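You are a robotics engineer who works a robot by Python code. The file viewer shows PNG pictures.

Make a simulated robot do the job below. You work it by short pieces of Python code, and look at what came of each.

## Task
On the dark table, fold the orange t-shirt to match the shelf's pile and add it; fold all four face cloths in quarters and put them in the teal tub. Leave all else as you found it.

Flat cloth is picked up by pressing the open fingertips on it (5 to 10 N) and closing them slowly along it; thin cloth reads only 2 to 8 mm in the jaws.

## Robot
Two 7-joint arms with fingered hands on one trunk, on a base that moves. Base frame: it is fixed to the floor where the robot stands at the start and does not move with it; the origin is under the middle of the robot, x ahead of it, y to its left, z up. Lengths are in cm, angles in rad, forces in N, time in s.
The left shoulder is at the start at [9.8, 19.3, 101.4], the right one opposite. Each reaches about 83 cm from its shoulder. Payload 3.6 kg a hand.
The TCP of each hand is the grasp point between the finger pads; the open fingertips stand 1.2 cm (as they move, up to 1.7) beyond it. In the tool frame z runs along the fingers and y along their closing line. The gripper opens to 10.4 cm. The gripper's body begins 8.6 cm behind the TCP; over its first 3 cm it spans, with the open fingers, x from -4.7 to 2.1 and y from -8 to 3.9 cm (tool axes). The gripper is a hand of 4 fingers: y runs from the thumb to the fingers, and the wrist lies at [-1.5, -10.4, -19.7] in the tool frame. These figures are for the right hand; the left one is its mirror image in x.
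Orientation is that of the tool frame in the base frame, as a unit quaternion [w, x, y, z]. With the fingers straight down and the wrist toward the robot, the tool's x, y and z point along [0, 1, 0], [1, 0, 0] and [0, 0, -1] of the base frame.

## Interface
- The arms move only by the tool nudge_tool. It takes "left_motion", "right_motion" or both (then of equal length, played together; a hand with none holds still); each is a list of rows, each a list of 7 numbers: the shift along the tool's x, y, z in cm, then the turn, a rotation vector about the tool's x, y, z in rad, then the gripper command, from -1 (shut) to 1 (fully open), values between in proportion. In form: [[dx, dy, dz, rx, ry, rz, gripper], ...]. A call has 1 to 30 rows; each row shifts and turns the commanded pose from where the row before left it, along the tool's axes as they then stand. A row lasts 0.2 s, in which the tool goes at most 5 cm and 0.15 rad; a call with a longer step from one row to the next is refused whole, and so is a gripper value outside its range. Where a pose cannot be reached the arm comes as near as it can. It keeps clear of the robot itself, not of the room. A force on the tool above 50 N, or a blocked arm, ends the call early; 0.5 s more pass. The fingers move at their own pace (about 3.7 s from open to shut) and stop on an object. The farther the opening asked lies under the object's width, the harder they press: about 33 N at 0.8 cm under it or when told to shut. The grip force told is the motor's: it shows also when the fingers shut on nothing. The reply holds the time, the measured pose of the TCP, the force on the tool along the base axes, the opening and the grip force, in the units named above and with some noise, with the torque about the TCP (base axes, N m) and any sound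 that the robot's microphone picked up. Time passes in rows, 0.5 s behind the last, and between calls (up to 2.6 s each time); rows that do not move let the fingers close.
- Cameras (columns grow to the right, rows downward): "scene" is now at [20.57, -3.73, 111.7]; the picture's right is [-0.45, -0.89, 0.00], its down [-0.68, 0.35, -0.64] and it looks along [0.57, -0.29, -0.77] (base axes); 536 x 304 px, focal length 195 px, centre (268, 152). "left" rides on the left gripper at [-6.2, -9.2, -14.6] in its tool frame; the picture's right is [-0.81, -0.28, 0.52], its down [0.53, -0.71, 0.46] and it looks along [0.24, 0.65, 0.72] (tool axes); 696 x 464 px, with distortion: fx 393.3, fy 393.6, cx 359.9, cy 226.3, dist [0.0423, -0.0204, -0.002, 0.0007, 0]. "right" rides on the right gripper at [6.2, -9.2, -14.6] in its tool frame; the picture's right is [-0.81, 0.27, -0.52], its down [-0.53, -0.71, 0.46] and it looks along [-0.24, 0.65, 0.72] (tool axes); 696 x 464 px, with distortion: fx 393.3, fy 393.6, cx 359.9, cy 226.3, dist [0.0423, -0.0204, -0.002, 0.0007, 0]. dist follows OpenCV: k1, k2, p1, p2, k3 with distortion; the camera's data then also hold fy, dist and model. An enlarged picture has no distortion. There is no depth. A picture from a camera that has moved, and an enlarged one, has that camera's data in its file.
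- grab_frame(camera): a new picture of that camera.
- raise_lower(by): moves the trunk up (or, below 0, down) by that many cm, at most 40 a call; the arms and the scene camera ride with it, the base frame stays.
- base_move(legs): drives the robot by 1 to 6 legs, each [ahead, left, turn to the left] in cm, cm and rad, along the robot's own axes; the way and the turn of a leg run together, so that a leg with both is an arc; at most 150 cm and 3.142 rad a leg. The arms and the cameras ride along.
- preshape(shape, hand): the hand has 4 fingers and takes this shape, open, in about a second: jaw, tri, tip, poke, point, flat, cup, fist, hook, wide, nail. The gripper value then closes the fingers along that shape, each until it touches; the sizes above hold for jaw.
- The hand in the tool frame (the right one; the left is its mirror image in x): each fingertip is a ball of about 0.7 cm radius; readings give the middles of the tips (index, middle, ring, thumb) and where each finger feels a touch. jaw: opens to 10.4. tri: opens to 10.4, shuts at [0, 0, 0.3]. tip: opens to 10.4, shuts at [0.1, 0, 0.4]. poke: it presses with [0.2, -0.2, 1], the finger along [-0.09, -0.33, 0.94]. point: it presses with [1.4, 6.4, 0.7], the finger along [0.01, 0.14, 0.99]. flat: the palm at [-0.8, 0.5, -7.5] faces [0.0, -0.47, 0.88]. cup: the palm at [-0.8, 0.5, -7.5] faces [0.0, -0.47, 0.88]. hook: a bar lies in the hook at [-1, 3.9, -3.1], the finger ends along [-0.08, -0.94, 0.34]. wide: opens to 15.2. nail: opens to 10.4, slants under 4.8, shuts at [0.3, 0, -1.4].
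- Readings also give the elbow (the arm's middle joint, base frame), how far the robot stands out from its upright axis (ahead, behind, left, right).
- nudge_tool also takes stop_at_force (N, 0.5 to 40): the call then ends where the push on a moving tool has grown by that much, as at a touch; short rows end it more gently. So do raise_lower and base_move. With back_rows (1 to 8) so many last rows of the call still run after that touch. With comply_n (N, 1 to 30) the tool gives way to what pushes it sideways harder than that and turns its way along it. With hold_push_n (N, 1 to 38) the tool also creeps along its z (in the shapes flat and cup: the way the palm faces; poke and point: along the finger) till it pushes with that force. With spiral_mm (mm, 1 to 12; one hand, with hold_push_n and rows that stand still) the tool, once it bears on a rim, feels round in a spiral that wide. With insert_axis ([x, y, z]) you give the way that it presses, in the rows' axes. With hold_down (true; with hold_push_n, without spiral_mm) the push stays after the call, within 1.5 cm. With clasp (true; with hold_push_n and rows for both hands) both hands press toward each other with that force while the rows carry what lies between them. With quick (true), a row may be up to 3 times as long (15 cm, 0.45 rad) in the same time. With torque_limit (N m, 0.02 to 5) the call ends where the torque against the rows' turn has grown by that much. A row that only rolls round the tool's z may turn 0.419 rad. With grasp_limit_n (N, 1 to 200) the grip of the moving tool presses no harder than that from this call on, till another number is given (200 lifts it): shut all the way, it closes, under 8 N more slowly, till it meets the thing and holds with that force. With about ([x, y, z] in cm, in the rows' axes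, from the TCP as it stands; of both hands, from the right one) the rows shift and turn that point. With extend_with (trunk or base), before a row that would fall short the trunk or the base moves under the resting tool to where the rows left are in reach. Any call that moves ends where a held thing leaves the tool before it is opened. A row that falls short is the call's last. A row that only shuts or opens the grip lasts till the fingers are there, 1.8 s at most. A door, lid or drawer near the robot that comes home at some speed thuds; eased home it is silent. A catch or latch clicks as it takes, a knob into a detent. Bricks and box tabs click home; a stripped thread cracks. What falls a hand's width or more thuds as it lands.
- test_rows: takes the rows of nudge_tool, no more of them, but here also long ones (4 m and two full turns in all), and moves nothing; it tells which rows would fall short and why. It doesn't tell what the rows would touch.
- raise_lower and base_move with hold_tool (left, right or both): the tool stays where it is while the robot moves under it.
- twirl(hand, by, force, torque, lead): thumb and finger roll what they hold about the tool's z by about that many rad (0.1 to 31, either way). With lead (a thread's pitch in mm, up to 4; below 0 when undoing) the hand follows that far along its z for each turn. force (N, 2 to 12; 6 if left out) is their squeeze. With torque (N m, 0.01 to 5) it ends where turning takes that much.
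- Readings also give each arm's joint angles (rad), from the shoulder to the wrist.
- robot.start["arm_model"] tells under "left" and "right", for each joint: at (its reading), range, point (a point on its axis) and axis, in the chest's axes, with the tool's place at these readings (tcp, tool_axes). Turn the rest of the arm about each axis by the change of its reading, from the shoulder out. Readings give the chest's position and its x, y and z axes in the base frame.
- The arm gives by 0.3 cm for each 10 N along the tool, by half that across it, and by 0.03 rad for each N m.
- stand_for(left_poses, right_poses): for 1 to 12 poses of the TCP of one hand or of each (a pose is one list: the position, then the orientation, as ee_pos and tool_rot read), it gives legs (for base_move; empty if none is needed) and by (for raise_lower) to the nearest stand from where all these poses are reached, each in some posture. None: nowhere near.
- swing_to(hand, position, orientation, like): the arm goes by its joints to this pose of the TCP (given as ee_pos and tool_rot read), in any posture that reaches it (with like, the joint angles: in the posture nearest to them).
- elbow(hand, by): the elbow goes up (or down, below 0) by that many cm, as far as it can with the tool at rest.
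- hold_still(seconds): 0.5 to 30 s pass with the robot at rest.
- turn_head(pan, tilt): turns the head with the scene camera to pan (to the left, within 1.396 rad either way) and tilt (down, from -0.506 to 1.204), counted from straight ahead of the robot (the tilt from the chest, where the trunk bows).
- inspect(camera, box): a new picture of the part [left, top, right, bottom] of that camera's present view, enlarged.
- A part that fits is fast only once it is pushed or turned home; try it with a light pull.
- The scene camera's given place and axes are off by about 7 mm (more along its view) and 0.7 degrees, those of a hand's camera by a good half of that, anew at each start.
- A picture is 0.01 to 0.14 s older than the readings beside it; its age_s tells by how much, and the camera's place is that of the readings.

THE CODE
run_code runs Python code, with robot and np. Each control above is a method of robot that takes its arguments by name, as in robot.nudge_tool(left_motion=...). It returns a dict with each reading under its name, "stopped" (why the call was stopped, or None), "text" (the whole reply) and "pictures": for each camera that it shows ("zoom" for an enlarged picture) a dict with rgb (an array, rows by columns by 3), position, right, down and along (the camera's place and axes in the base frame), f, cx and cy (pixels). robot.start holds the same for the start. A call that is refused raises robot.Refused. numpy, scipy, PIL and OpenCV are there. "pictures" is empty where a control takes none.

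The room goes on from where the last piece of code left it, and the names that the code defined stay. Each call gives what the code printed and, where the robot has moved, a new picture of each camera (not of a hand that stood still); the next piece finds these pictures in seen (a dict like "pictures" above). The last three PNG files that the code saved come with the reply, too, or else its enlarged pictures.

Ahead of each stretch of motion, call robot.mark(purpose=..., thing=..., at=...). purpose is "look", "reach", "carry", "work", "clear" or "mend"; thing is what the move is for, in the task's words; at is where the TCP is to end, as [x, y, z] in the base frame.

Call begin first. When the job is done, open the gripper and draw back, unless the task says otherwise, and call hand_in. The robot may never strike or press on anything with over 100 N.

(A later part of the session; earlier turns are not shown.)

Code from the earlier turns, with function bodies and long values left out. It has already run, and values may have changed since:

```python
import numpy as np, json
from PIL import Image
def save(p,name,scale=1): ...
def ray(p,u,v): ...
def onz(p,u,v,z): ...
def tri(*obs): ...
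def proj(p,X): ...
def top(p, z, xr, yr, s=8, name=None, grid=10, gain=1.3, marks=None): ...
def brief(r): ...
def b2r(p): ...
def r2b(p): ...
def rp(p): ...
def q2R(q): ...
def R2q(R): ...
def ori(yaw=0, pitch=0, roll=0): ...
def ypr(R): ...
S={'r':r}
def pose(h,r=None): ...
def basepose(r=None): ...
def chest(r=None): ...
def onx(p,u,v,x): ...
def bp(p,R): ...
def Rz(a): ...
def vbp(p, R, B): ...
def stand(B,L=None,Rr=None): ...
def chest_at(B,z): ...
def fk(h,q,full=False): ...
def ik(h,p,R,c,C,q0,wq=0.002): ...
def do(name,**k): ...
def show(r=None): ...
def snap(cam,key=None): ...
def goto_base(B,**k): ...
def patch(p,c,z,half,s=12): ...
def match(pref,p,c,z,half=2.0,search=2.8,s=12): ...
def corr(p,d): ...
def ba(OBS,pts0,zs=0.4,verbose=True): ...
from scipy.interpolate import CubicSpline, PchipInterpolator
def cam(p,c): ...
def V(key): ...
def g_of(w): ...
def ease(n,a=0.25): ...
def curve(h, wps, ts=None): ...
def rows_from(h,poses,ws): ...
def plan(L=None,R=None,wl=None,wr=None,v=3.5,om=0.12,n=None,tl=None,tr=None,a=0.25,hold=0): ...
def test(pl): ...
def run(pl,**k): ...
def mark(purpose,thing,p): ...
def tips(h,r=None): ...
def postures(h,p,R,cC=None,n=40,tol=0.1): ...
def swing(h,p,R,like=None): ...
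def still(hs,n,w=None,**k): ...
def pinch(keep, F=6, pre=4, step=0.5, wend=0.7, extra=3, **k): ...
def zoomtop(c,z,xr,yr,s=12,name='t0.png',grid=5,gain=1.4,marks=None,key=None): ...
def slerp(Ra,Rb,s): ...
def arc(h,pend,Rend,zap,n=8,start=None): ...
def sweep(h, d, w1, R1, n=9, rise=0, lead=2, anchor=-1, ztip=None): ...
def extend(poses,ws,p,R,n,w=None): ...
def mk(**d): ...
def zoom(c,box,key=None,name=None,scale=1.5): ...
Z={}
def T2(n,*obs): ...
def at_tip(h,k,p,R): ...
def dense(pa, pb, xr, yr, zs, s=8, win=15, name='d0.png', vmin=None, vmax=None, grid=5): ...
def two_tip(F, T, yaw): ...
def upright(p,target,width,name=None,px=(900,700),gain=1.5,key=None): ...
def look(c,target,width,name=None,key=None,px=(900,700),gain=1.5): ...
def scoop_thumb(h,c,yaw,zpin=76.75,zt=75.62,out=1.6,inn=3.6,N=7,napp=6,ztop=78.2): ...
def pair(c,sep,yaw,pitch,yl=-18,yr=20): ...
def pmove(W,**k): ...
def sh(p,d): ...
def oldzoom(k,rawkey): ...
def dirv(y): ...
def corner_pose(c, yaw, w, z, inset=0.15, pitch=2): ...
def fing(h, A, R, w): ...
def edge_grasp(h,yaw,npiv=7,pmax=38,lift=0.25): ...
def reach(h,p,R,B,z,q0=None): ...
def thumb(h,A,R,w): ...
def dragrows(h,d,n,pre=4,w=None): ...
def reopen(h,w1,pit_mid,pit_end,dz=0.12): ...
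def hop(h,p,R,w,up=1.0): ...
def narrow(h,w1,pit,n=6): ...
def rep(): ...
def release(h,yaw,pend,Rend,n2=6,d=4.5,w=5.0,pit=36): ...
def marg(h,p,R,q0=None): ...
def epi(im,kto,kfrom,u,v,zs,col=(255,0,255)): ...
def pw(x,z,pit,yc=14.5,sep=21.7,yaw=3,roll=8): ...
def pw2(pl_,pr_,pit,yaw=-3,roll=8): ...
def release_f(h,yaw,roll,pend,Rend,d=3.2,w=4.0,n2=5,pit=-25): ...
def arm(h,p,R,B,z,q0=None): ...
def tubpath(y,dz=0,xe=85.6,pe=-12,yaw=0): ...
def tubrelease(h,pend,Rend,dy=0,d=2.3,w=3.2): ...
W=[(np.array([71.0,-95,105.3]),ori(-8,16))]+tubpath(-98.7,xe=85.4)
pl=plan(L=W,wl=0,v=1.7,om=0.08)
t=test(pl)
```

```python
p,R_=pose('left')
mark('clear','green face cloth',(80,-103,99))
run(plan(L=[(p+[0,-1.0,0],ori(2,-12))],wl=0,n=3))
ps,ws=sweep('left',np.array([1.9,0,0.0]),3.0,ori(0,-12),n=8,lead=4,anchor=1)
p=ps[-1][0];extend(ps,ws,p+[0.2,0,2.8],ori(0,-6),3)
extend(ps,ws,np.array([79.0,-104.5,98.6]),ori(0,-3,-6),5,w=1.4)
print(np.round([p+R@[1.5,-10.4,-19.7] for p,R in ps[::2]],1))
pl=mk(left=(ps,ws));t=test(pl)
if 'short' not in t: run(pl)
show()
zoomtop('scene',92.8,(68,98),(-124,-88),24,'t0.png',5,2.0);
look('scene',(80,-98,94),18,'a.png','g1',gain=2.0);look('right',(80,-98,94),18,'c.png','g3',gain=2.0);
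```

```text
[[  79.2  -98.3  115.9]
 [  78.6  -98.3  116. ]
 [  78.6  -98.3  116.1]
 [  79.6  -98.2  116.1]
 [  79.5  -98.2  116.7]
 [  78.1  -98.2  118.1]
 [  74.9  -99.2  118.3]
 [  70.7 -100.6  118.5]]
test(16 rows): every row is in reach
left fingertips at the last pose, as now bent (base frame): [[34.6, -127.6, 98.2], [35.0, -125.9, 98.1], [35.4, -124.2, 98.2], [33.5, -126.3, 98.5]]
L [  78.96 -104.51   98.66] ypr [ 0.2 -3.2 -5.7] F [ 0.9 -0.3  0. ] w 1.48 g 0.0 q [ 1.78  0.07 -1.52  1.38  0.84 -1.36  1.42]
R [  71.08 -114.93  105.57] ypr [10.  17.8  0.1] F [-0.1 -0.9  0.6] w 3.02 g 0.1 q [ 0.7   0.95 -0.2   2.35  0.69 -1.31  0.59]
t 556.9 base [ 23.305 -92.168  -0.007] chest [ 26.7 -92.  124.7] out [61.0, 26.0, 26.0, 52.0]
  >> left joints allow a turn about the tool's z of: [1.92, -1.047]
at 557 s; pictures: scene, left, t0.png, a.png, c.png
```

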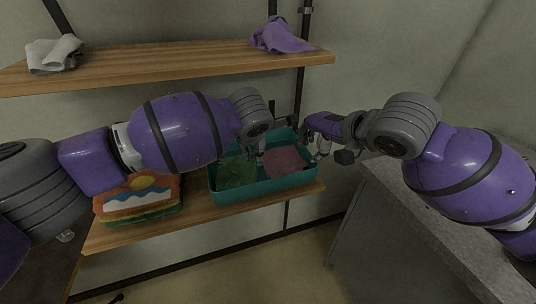

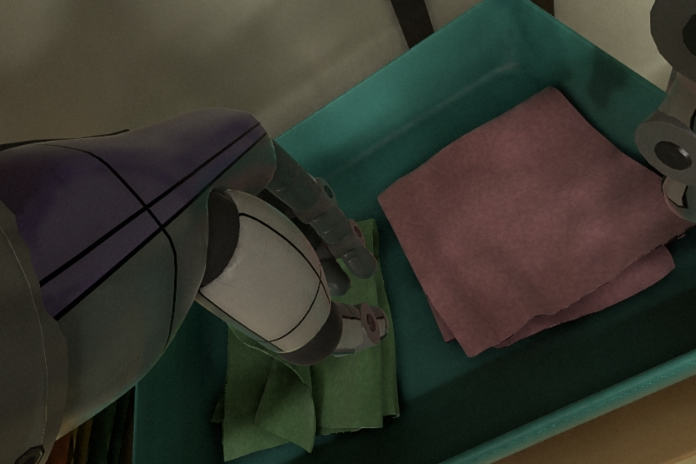

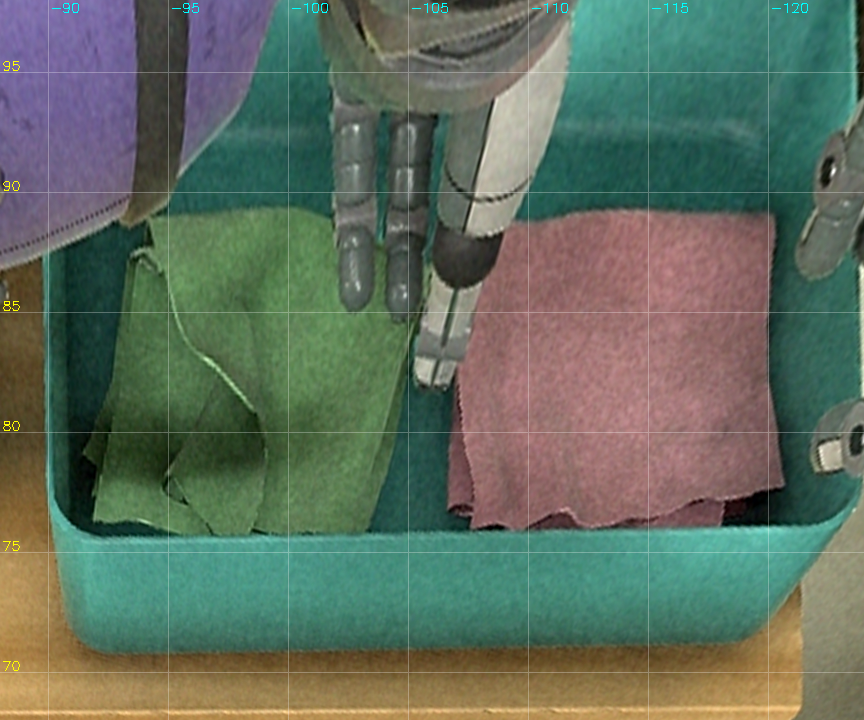

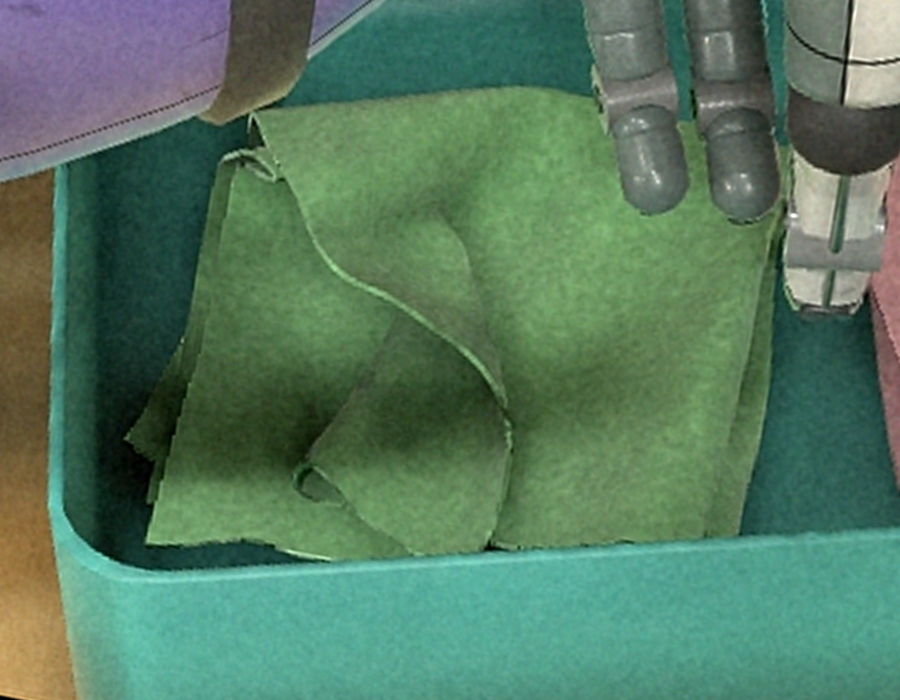

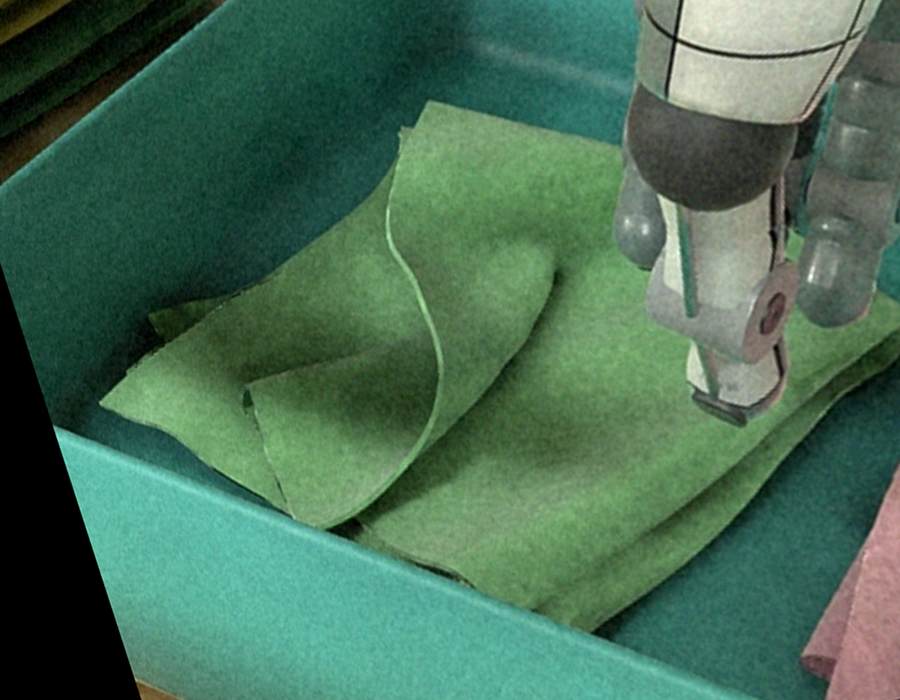

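```python
T2('L2 corner',('g1',148,542,1),('g3',100,405,1));T2('roll',('g1',303,463,1),('g3',248,386,1));T2('fold end',('g1',250,112,1),('g3',428,101,1))
im=Z['g3']['rgb'].copy()
for (u,v),c in (((511,440),(255,0,255)),((470,355),(0,255,255)),((492,540),(255,255,0)),((470,260),(255,0,0)),((705,533),(0,0,255))): im=epi(im,'g3','g1',u,v,np.arange(92,98),c)
Image.fromarray(im).save('a.png')
look('left',(78,-98,94),16,'b.png','g2',gain=2.2);print(tips('left'))
```

```text
L2 corner [ 76.33 -91.92  92.83] [0.01, 0.01]
roll [ 77.25 -94.98  93.89] [0.01, 0.01]
fold end [ 86.02 -94.17  95.3 ] [0.02, 0.02]
[[  80.324 -105.143   98.165]
 [  80.376 -103.407   98.138]
 [  80.315 -101.708   98.241]
 [  77.475 -104.546   98.474]]
at 557 s; pictures: a.png, b.png
```

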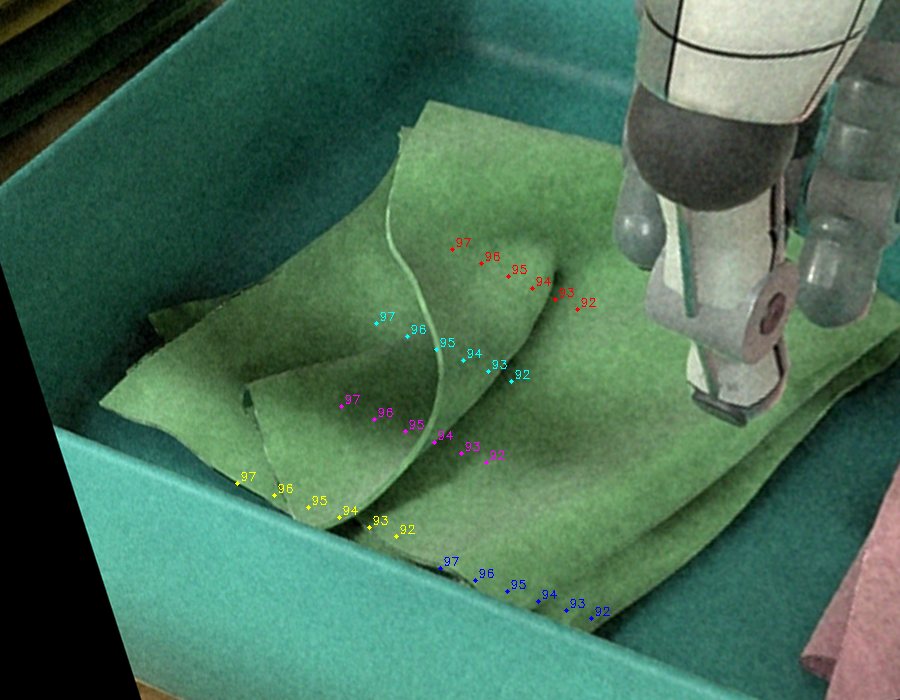

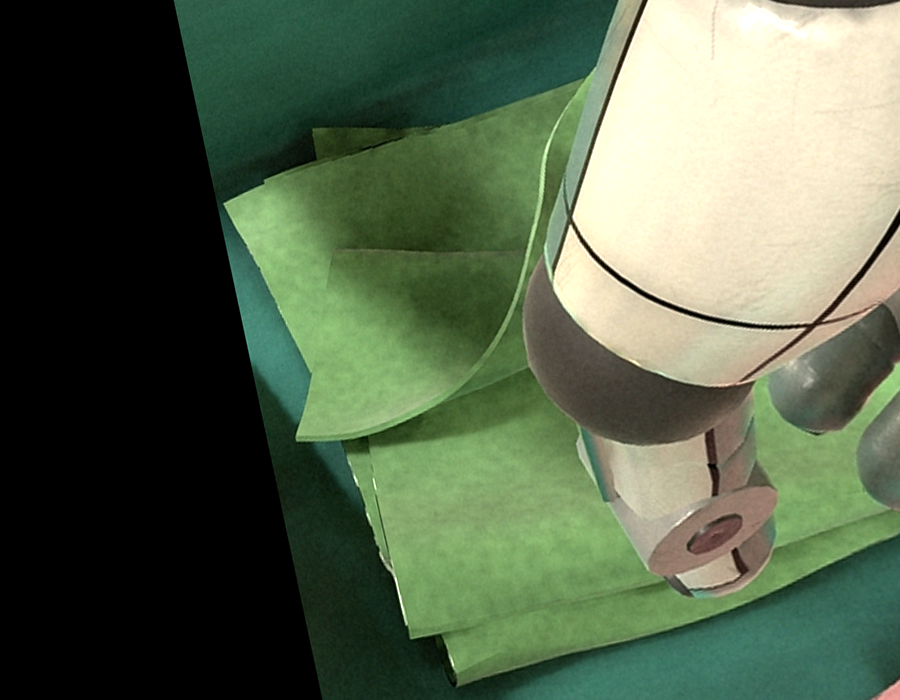

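```python
R_=ori(0,-12,-6);ring=np.array([2.8,0.75,0.0])
def rp_(x,y,z): return (np.array([x,y,z])-R_@ring,R_)
W=[rp_(77.9,-101.6,95.2),rp_(77.6,-100.8,94.0),rp_(77.8,-97,94.05),rp_(78.5,-93.6,94.3),rp_(78.8,-92.4,94.3)]
print([np.round(p+R@[1.5,-10.4,-19.7],1) for p,R in W[:2]])
mark('mend','green face cloth',W[-1][0])
pl=plan(L=W,wl=0.5,v=1.1,om=0.08,a=0.15);t=test(pl)
if 'short' not in t: run(pl,stop_at_force=5)
show();print(S['r']['stopped'],tips('left'))
zoomtop('scene',92.8,(68,98),(-124,-88),24,'t0.png',5,2.0);
look('right',(80,-98,94),18,'c.png','g3',gain=2.0);
```

```text
[array([  71.1, -100.8,  116.8]), array([  70.8, -100. ,  115.6])]
test(17 rows): every row is in reach
left fingertips at the last pose, as now bent (base frame): [[37.5, -118.7, 94.0], [38.2, -117.1, 93.9], [38.8, -115.5, 94.0], [35.2, -117.1, 94.7]]
L [ 78.17 -95.24  94.64] ypr [  0.  -12.   -5.8] F [ 0.9 -1.1  0.3] w 0.39 g 0.0 q [ 1.7   0.32 -1.49  1.5   0.96 -1.32  1.28]
R [  71.07 -114.92  105.51] ypr [10.  17.8  0.1] F [-0.3 -0.9  0.4] w 3.02 g 0.2 q [ 0.7   0.95 -0.2   2.35  0.69 -1.31  0.59]
t 562.8 base [ 23.305 -92.168  -0.007] chest [ 26.7 -92.  124.6] out [61.0, 26.0, 33.0, 52.0]
  >> left joints allow a turn about the tool's z of: [1.745, -1.396]
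None [[ 79.1   -95.874  94.119]
 [ 78.956 -94.173  93.971]
 [ 79.108 -92.457  94.11 ]
 [ 76.982 -95.203  94.641]]
at 563 s; pictures: scene, left, t0.png, c.png
```

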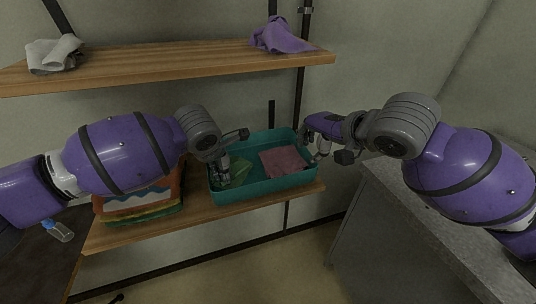

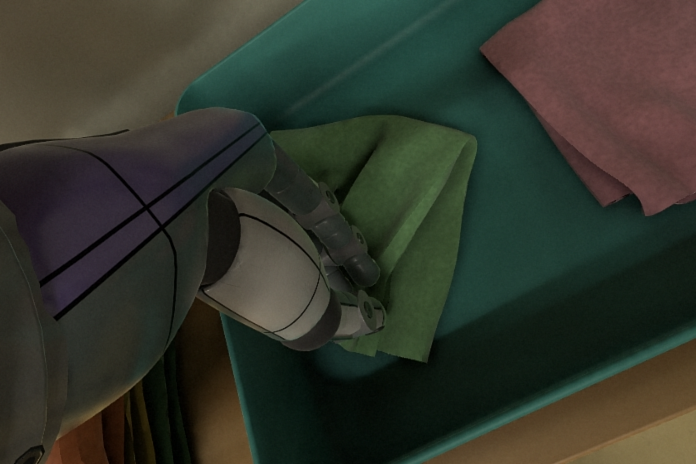

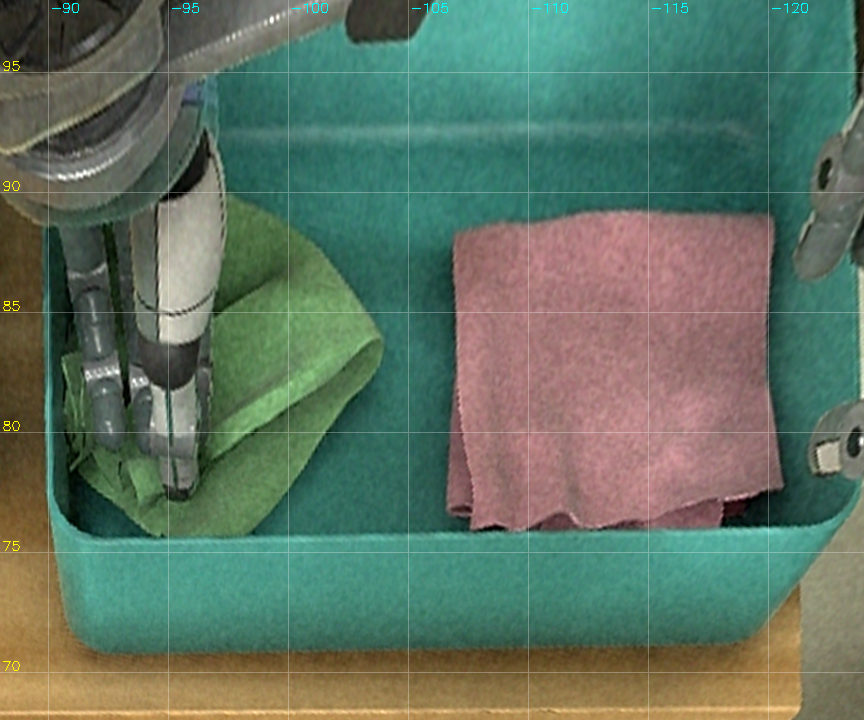

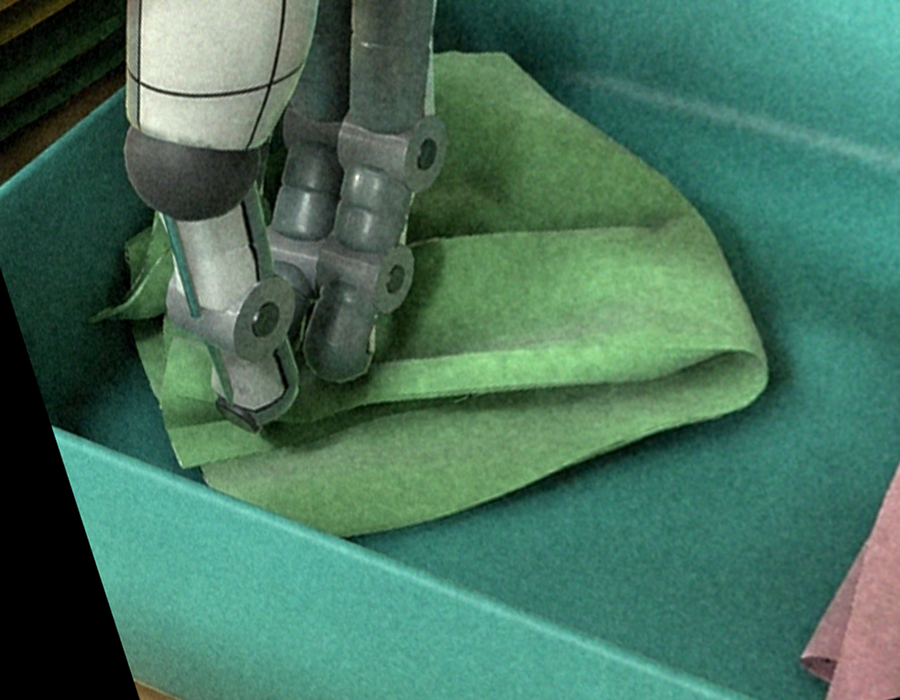

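```python
p,R_=pose('left')
mark('mend','green face cloth',p+[-0.8,-7,0])
pl=plan(L=[(p+[-0.2,-2,-0.35],R_),(p+[-0.8,-7.0,-0.4],R_)],wl=0.5,v=1.0,om=0.08,a=0.15)
run(pl,stop_at_force=6)
show();print(S['r']['stopped'],tips('left'))
zoomtop('scene',92.8,(68,98),(-124,-88),24,'t0.png',5,2.0);
look('right',(80,-98,94),18,'c.png','g3',gain=2.0);
```

```text
L [  77.38 -102.2    94.25] ypr [  0.  -12.   -5.8] F [ 0.9 -0.2  0.2] w 0.39 g 0.2 q [ 1.7   0.12 -1.51  1.36  0.94 -1.34  1.34]
R [  71.07 -114.92  105.51] ypr [10.  17.8  0.1] F [-0.3 -1.   0.6] w 3.02 g 0.0 q [ 0.7   0.95 -0.2   2.35  0.69 -1.31  0.59]
t 566.7 base [ 23.305 -92.168  -0.007] chest [ 26.7 -92.  124.6] out [60.0, 26.0, 26.0, 52.0]
  >> left joints allow a turn about the tool's z of: [1.745, -1.047]
None [[  78.311 -102.833   93.729]
 [  78.168 -101.132   93.581]
 [  78.319  -99.416   93.72 ]
 [  76.194 -102.162   94.251]]
at 567 s; pictures: scene, left, t0.png, c.png
```

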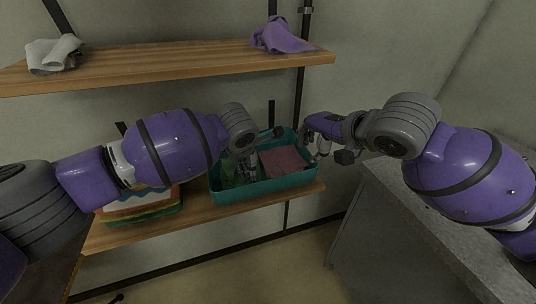

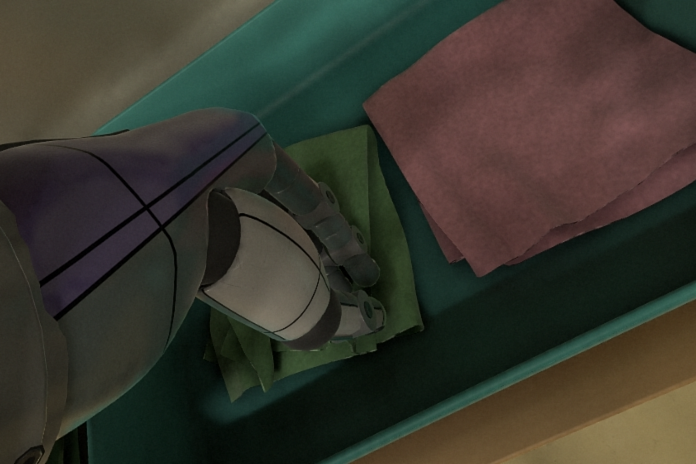

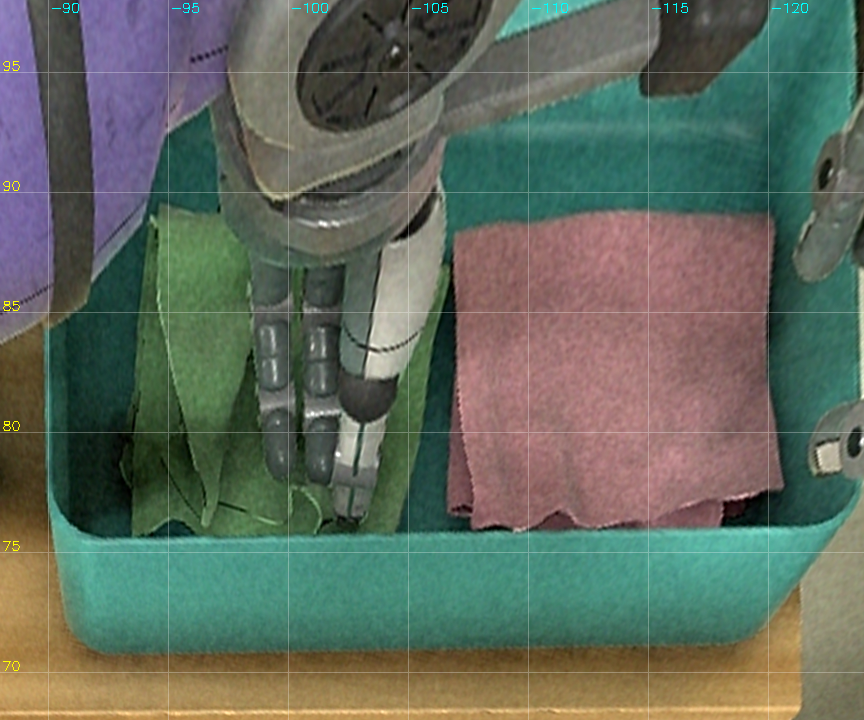

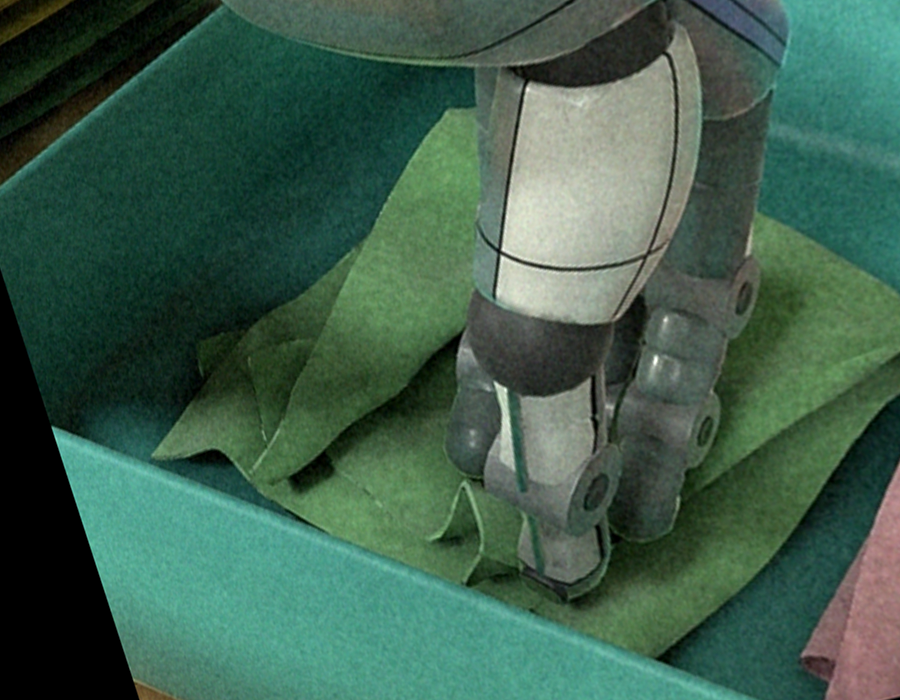

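```python
p,R_=pose('left')
mark('mend','green face cloth',(80,-97,101))
pl=plan(L=[(p+[0,0,2.2],ori(0,-8,-4)),(np.array([78,-99,101]),ori(0,10,0))],wl=3.0,v=1.6,om=0.1)
run(pl);show()
zoomtop('scene',92.8,(68,98),(-124,-88),24,'t0.png',5,2.0);
look('right',(80,-98,94),18,'c.png','g3',gain=2.0);look('left',(80,-99,94),18,'b.png','g2',gain=2.2);
```

```text
L [ 77.99 -98.97 101.04] ypr [-0.1 10.  -0.2] F [ 0.9  0.  -0.2] w 2.76 g 0.0 q [ 1.82  0.23 -1.61  1.72  0.63 -1.49  1.56]
R [  71.07 -114.91  105.5 ] ypr [10.  17.8  0.1] F [-0.3 -0.9  0.5] w 3.02 g 0.1 q [ 0.7   0.95 -0.2   2.35  0.69 -1.31  0.59]
t 568.6 base [ 23.305 -92.168  -0.007] chest [ 26.7 -92.  124.7] out [60.0, 26.0, 29.0, 52.0]
  >> left joints allow a turn about the tool's z of: [2.618, -1.745]
at 569 s; pictures: scene, left, t0.png, c.png, b.png
```

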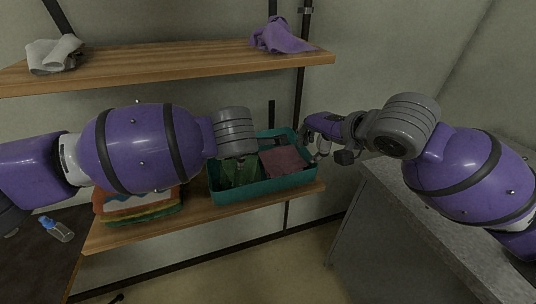

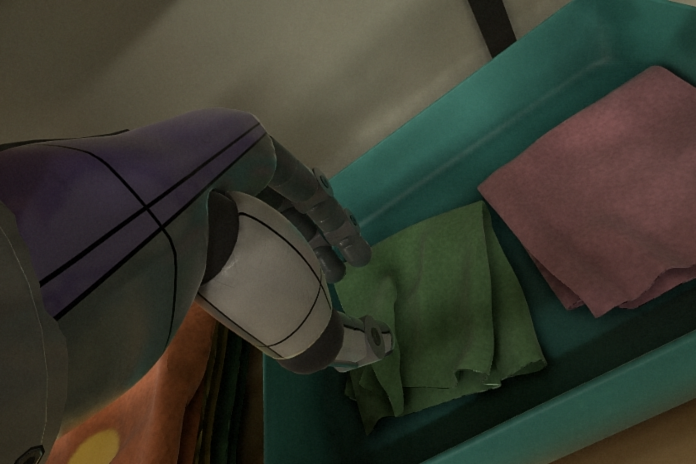

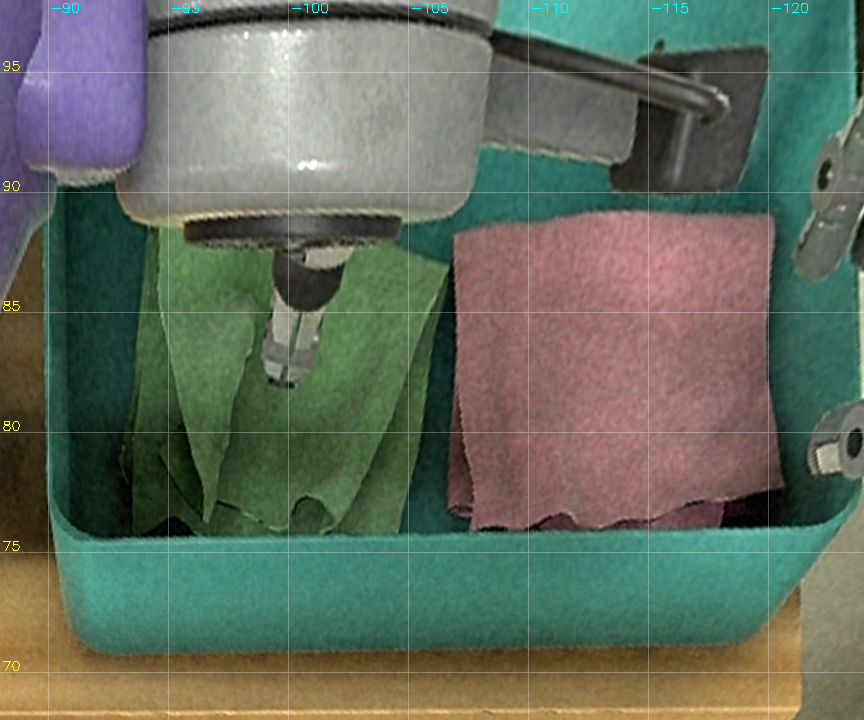

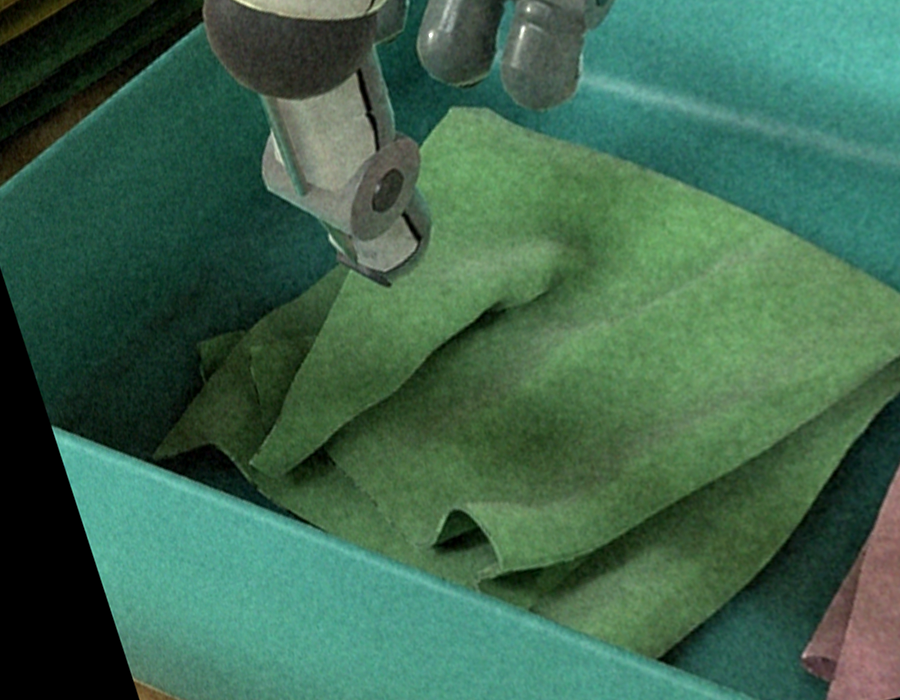

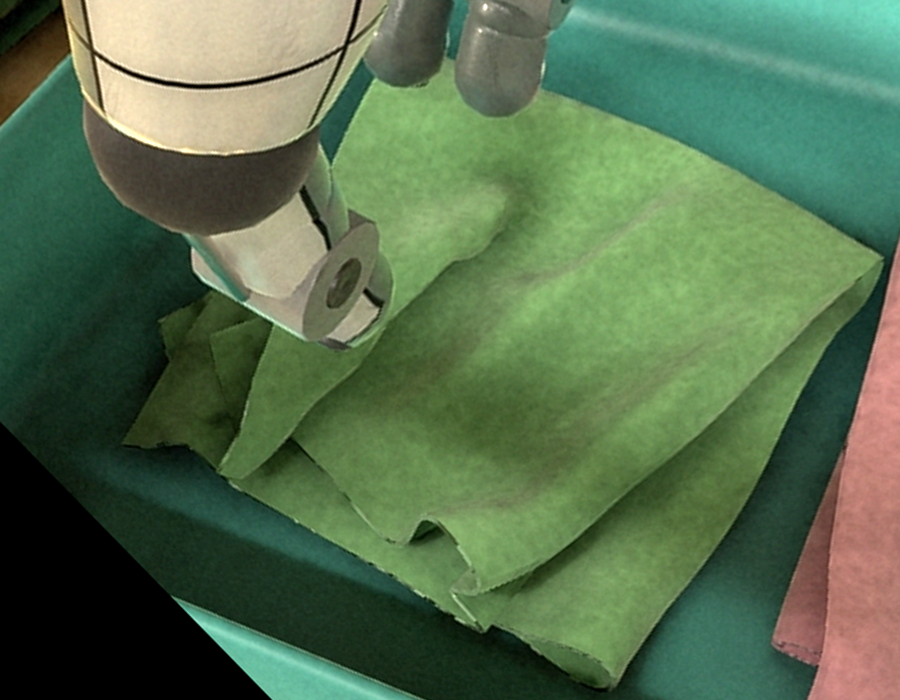

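```python
RS=ori(88,2);pS=np.array([78.4,-98.5,95.9])
mark('mend','green face cloth',pS)
WR=[(np.array([74,-108,102.5]),ori(42,16)),(np.array([77.6,-101,98.6]),ori(78,8)),(pS,RS)]
for p,R in WR: print(np.round(p+R@[-1.5,-10.4,-19.7],1),marg('right',p,R))
pl=plan(L=[(np.array([72.5,-90,106]),ori(-5,20)),(np.array([70,-78,110]),ori(-5,26))],tl=[0.4,1],R=WR,tr=[0.55,0.85,1],wl=3.5,wr=2.7,v=2.2,om=0.11)
t=test(pl)
if 'short' not in t: run(pl)
show();print(tips('right'))
zoomtop('scene',93.3,(68,98),(-124,-88),24,'t0.png',5,2.0,marks=list(tips('right')));
top(cam(snap('right'),'right'),93.4,(70,92),(-110,-88),30,'a.png',5,2.2,marks=list(tips('right')));
```

```text
[  63.5 -119.4  118.6] ep 0.0 er 0.0 marg 0.47 q [ 0.87  0.79 -0.34  2.04  1.11 -1.17 -0.08] elbow [  41. -133.  105.]
[  76.4 -114.1  116.7] ep 0.0 er 0.0 marg 0.52 q [ 1.19  0.45 -0.51  1.46  1.35 -1.49 -0.81] elbow [  51. -124.  106.]
[  79.5 -109.6  115.2] ep 0.0 er 0.0 marg 0.46 q [ 1.29  0.34 -0.63  1.26  1.32 -1.55 -0.98] elbow [  54. -120.  108.]
test(25 rows): left hand would fall short: row 21, 23 (row 21: joint 4 at its end (1 is at the shoulder); short by 0.7 cm and 0.0 rad; the last pose is in reach with the trunk moved by 5.0 cm; with extend_with the robot looks for a place from which the rows are in reach)
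left fingertips at the last pose, as now bent (base frame): [[37.1, -100.1, 110.6], [37.9, -98.6, 110.6], [38.5, -97.0, 110.9], [33.7, -97.7, 108.7]]
right fingertips at the last pose, as now bent (base frame): [[35.9, -118.5, 95.6], [37.5, -119.2, 95.6], [38.9, -119.8, 96.0], [34.6, -123.0, 95.6]]
L [ 77.99 -98.97 101.04] ypr [-0.1 10.  -0.2] F [ 0.9  0.  -0.2] w 2.76 g 0.0 q [ 1.82  0.23 -1.61  1.72  0.63 -1.49  1.56]
R [  71.07 -114.91  105.5 ] ypr [10.  17.8  0.1] F [-0.3 -0.9  0.5] w 3.02 g 0.1 q [ 0.7   0.95 -0.2   2.35  0.69 -1.31  0.59]
t 568.6 base [ 23.305 -92.168  -0.007] chest [ 26.7 -92.  124.7] out [60.0, 26.0, 29.0, 52.0]
  >> left joints allow a turn about the tool's z of: [2.618, -1.745]
[[  73.287 -113.896  105.776]
 [  73.566 -115.593  105.872]
 [  73.648 -117.174  106.248]
 [  68.866 -115.256  104.467]]
at 569 s; pictures: scene, t0.png, a.png
```

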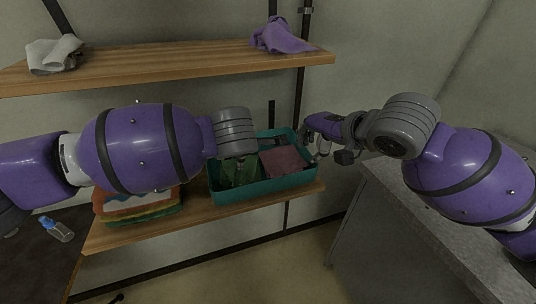

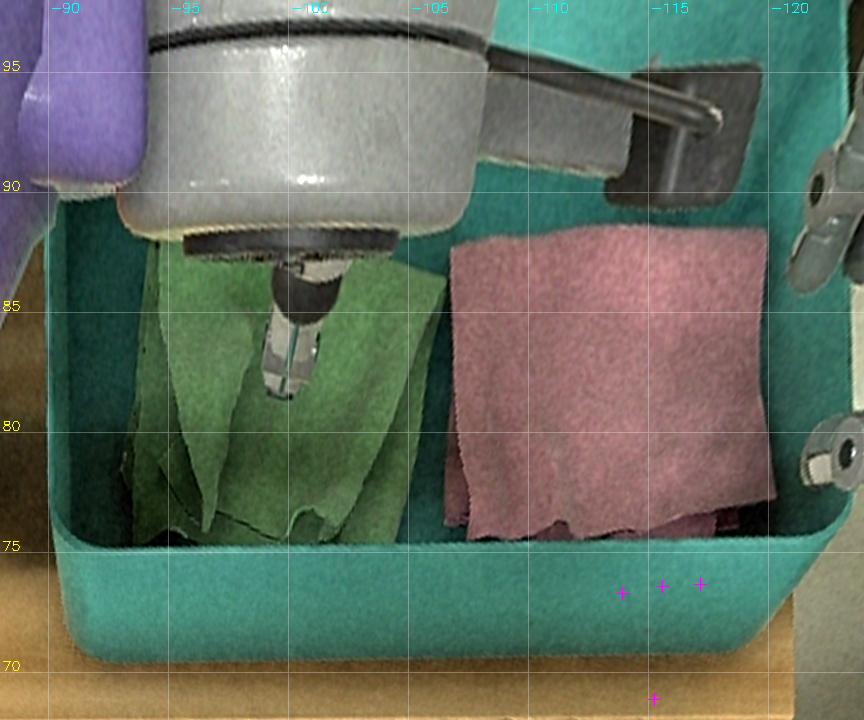

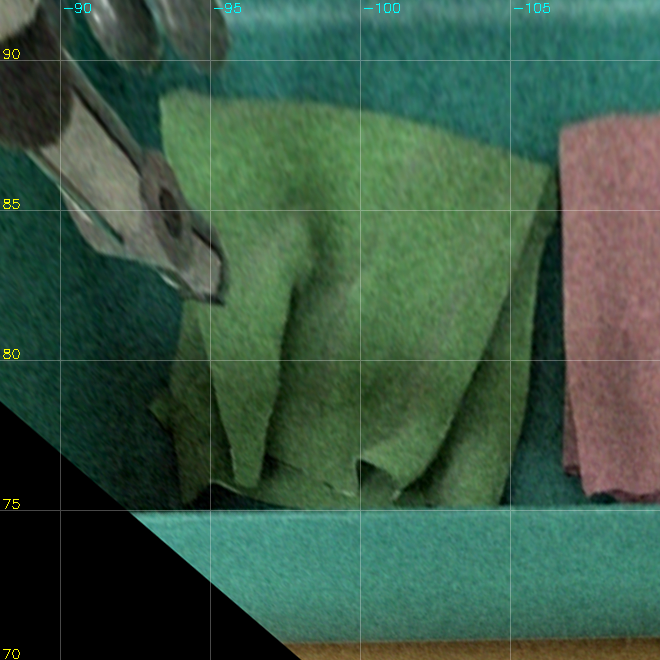

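```python
import inspect as _ins
zoomtop('scene',93.3,(70,96),(-124,-88),s=22,name='t0.png',grid=5,gain=1.4)
look('scene',(81,-99.5,93.3),24,'t1.png','a')
rep()
```

```text
['left_ft_torque: [0.03, 0.06, -0.01]', 'right_ft_torque: [0.09, 0.01, 0.09]']
[[80.15, -99.59, 101.07], [80.25, -97.91, 101.0], [75.79, -98.91, 100.32]] [[73.29, -113.9, 105.78], [73.57, -115.59, 105.87], [68.87, -115.26, 104.47]]
at 569 s; pictures: t0.png, t1.png
```

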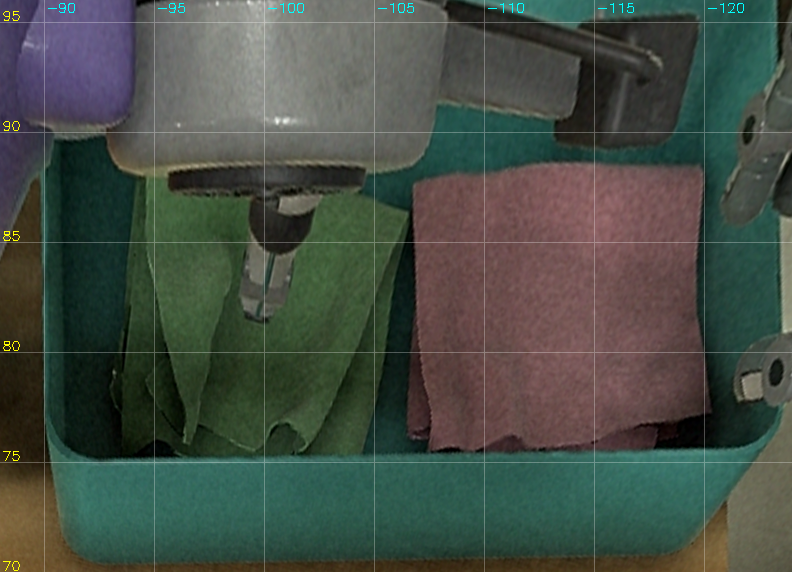

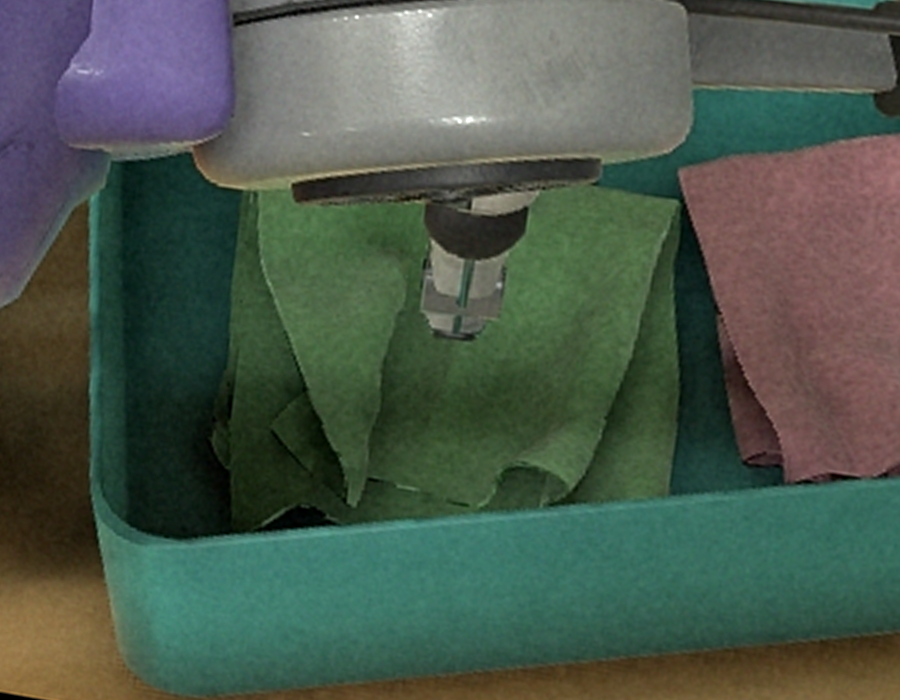

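```python
for Lp in [[((74,-92,104.5),ori(-3,14)),((72,-82,106),ori(-5,18))],[((75,-92,104.5),ori(-3,12)),((73,-80,106),ori(-5,16))],[((75,-92,104.5),ori(-3,12)),((72,-76,106.5),ori(-8,18))]]:
    pl=plan(L=Lp,R=[((74,-108,102.5),ori(42,16)),((77.6,-101,98.6),ori(78,8)),((78.4,-98.5,95.9),ori(88,2))],wr=2.7)
    t=test(pl)
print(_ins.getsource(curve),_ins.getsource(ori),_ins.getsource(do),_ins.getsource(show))
```

```text
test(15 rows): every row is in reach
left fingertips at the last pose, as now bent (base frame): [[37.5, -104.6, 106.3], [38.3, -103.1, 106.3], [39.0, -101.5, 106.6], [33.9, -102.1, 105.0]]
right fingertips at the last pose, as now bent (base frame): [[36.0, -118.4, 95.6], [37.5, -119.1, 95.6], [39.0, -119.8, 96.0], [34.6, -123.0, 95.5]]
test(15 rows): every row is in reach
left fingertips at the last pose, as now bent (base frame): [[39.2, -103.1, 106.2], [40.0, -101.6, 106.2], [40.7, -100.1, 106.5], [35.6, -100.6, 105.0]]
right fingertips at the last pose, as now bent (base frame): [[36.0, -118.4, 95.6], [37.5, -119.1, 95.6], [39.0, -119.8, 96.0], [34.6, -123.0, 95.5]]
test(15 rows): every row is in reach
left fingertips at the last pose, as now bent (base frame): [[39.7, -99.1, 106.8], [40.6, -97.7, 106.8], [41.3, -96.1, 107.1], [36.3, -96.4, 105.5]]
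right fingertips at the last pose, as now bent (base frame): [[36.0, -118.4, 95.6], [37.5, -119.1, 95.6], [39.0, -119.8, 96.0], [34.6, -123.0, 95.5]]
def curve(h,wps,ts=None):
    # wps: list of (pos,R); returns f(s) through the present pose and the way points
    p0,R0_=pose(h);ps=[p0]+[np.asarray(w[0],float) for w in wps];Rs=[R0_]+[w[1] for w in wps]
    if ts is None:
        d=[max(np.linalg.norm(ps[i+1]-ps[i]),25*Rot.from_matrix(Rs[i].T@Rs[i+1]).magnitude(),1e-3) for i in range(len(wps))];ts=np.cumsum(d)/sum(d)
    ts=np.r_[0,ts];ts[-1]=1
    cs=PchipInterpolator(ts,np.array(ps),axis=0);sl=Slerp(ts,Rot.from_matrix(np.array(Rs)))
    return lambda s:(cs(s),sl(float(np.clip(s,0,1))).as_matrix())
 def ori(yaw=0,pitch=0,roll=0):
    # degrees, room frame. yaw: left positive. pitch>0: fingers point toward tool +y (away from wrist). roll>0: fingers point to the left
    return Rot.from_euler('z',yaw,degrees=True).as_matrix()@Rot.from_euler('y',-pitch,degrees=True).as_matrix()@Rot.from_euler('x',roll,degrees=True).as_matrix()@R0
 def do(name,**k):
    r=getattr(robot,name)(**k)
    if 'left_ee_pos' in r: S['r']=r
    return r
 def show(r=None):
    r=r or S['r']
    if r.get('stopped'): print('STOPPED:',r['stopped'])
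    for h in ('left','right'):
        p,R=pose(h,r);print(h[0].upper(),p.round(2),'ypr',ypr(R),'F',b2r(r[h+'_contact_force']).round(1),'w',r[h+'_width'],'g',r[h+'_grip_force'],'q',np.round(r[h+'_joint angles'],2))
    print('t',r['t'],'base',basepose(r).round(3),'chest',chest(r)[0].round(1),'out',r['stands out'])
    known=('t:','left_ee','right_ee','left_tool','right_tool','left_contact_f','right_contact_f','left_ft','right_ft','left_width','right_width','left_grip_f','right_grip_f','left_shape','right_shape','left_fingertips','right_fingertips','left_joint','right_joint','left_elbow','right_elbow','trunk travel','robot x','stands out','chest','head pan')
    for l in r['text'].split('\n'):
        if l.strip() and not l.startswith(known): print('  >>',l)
at 569 s; pictures: scene
```

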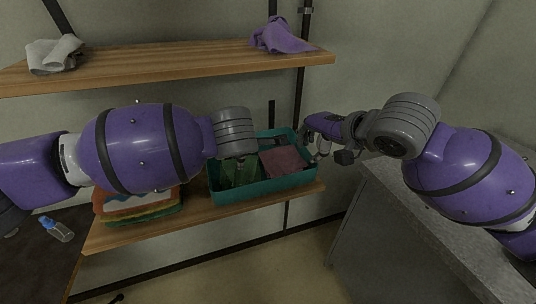

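```python
mark('mend','green face cloth',(78.4,-98.5,95.9))
pl=plan(L=[((74,-92,104.5),ori(-3,14)),((72,-80,106),ori(-5,18))],R=[((74,-108,102.5),ori(42,16)),((77.6,-101,98.6),ori(78,8)),((78.4,-98.5,95.9),ori(88,2))],wr=2.7)
t=test(pl)
if 'short' not in t:
    r=run(pl);show();rep()
    zoomtop('scene',93.3,(70,96),(-112,-88),s=26,name='t0.png',grid=5,gain=1.5)
    look('right',(79,-98.5,93.3),20,'t1.png','a',gain=1.7)
```

```text
test(15 rows): every row is in reach
left fingertips at the last pose, as now bent (base frame): [[38.2, -102.7, 106.3], [39.0, -101.2, 106.3], [39.7, -99.7, 106.5], [34.7, -100.2, 105.0]]
right fingertips at the last pose, as now bent (base frame): [[36.0, -118.4, 95.6], [37.5, -119.1, 95.6], [39.0, -119.8, 96.0], [34.6, -123.0, 95.5]]
L [ 71.91 -80.01 105.95] ypr [-5.  17.9 -0. ] F [ 0.9 -0.5 -0.1] w 2.76 g 0.0 q [ 1.9   0.96 -1.62  2.38  0.54 -1.36  1.47]
R [ 78.41 -98.55  95.97] ypr [87.9  2.2  0. ] F [ 0.  -0.1 -0.1] w 2.89 g 0.0 q [ 1.35  0.41 -0.77  1.26  1.44 -1.46 -0.96]
t 571.9 base [ 23.305 -92.168  -0.007] chest [ 26.7 -92.  124.6] out [61.0, 26.0, 50.0, 38.0]
  >> left joints allow a turn about the tool's z of: [4.189, -1.571]
  >> right joints allow a turn about the tool's z of: [2.269, -0.873]
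['left_ft_torque: [0.09, 0.05, 0.04]', 'right_ft_torque: [0.02, 0.02, 0.01]']
[[73.99, -80.81, 106.27], [74.24, -79.14, 106.22], [69.85, -79.77, 104.93]] [[77.91, -96.49, 95.65], [79.64, -96.49, 95.6], [78.34, -100.86, 95.54]]
at 572 s; pictures: scene, right, left, t0.png, t1.png
```

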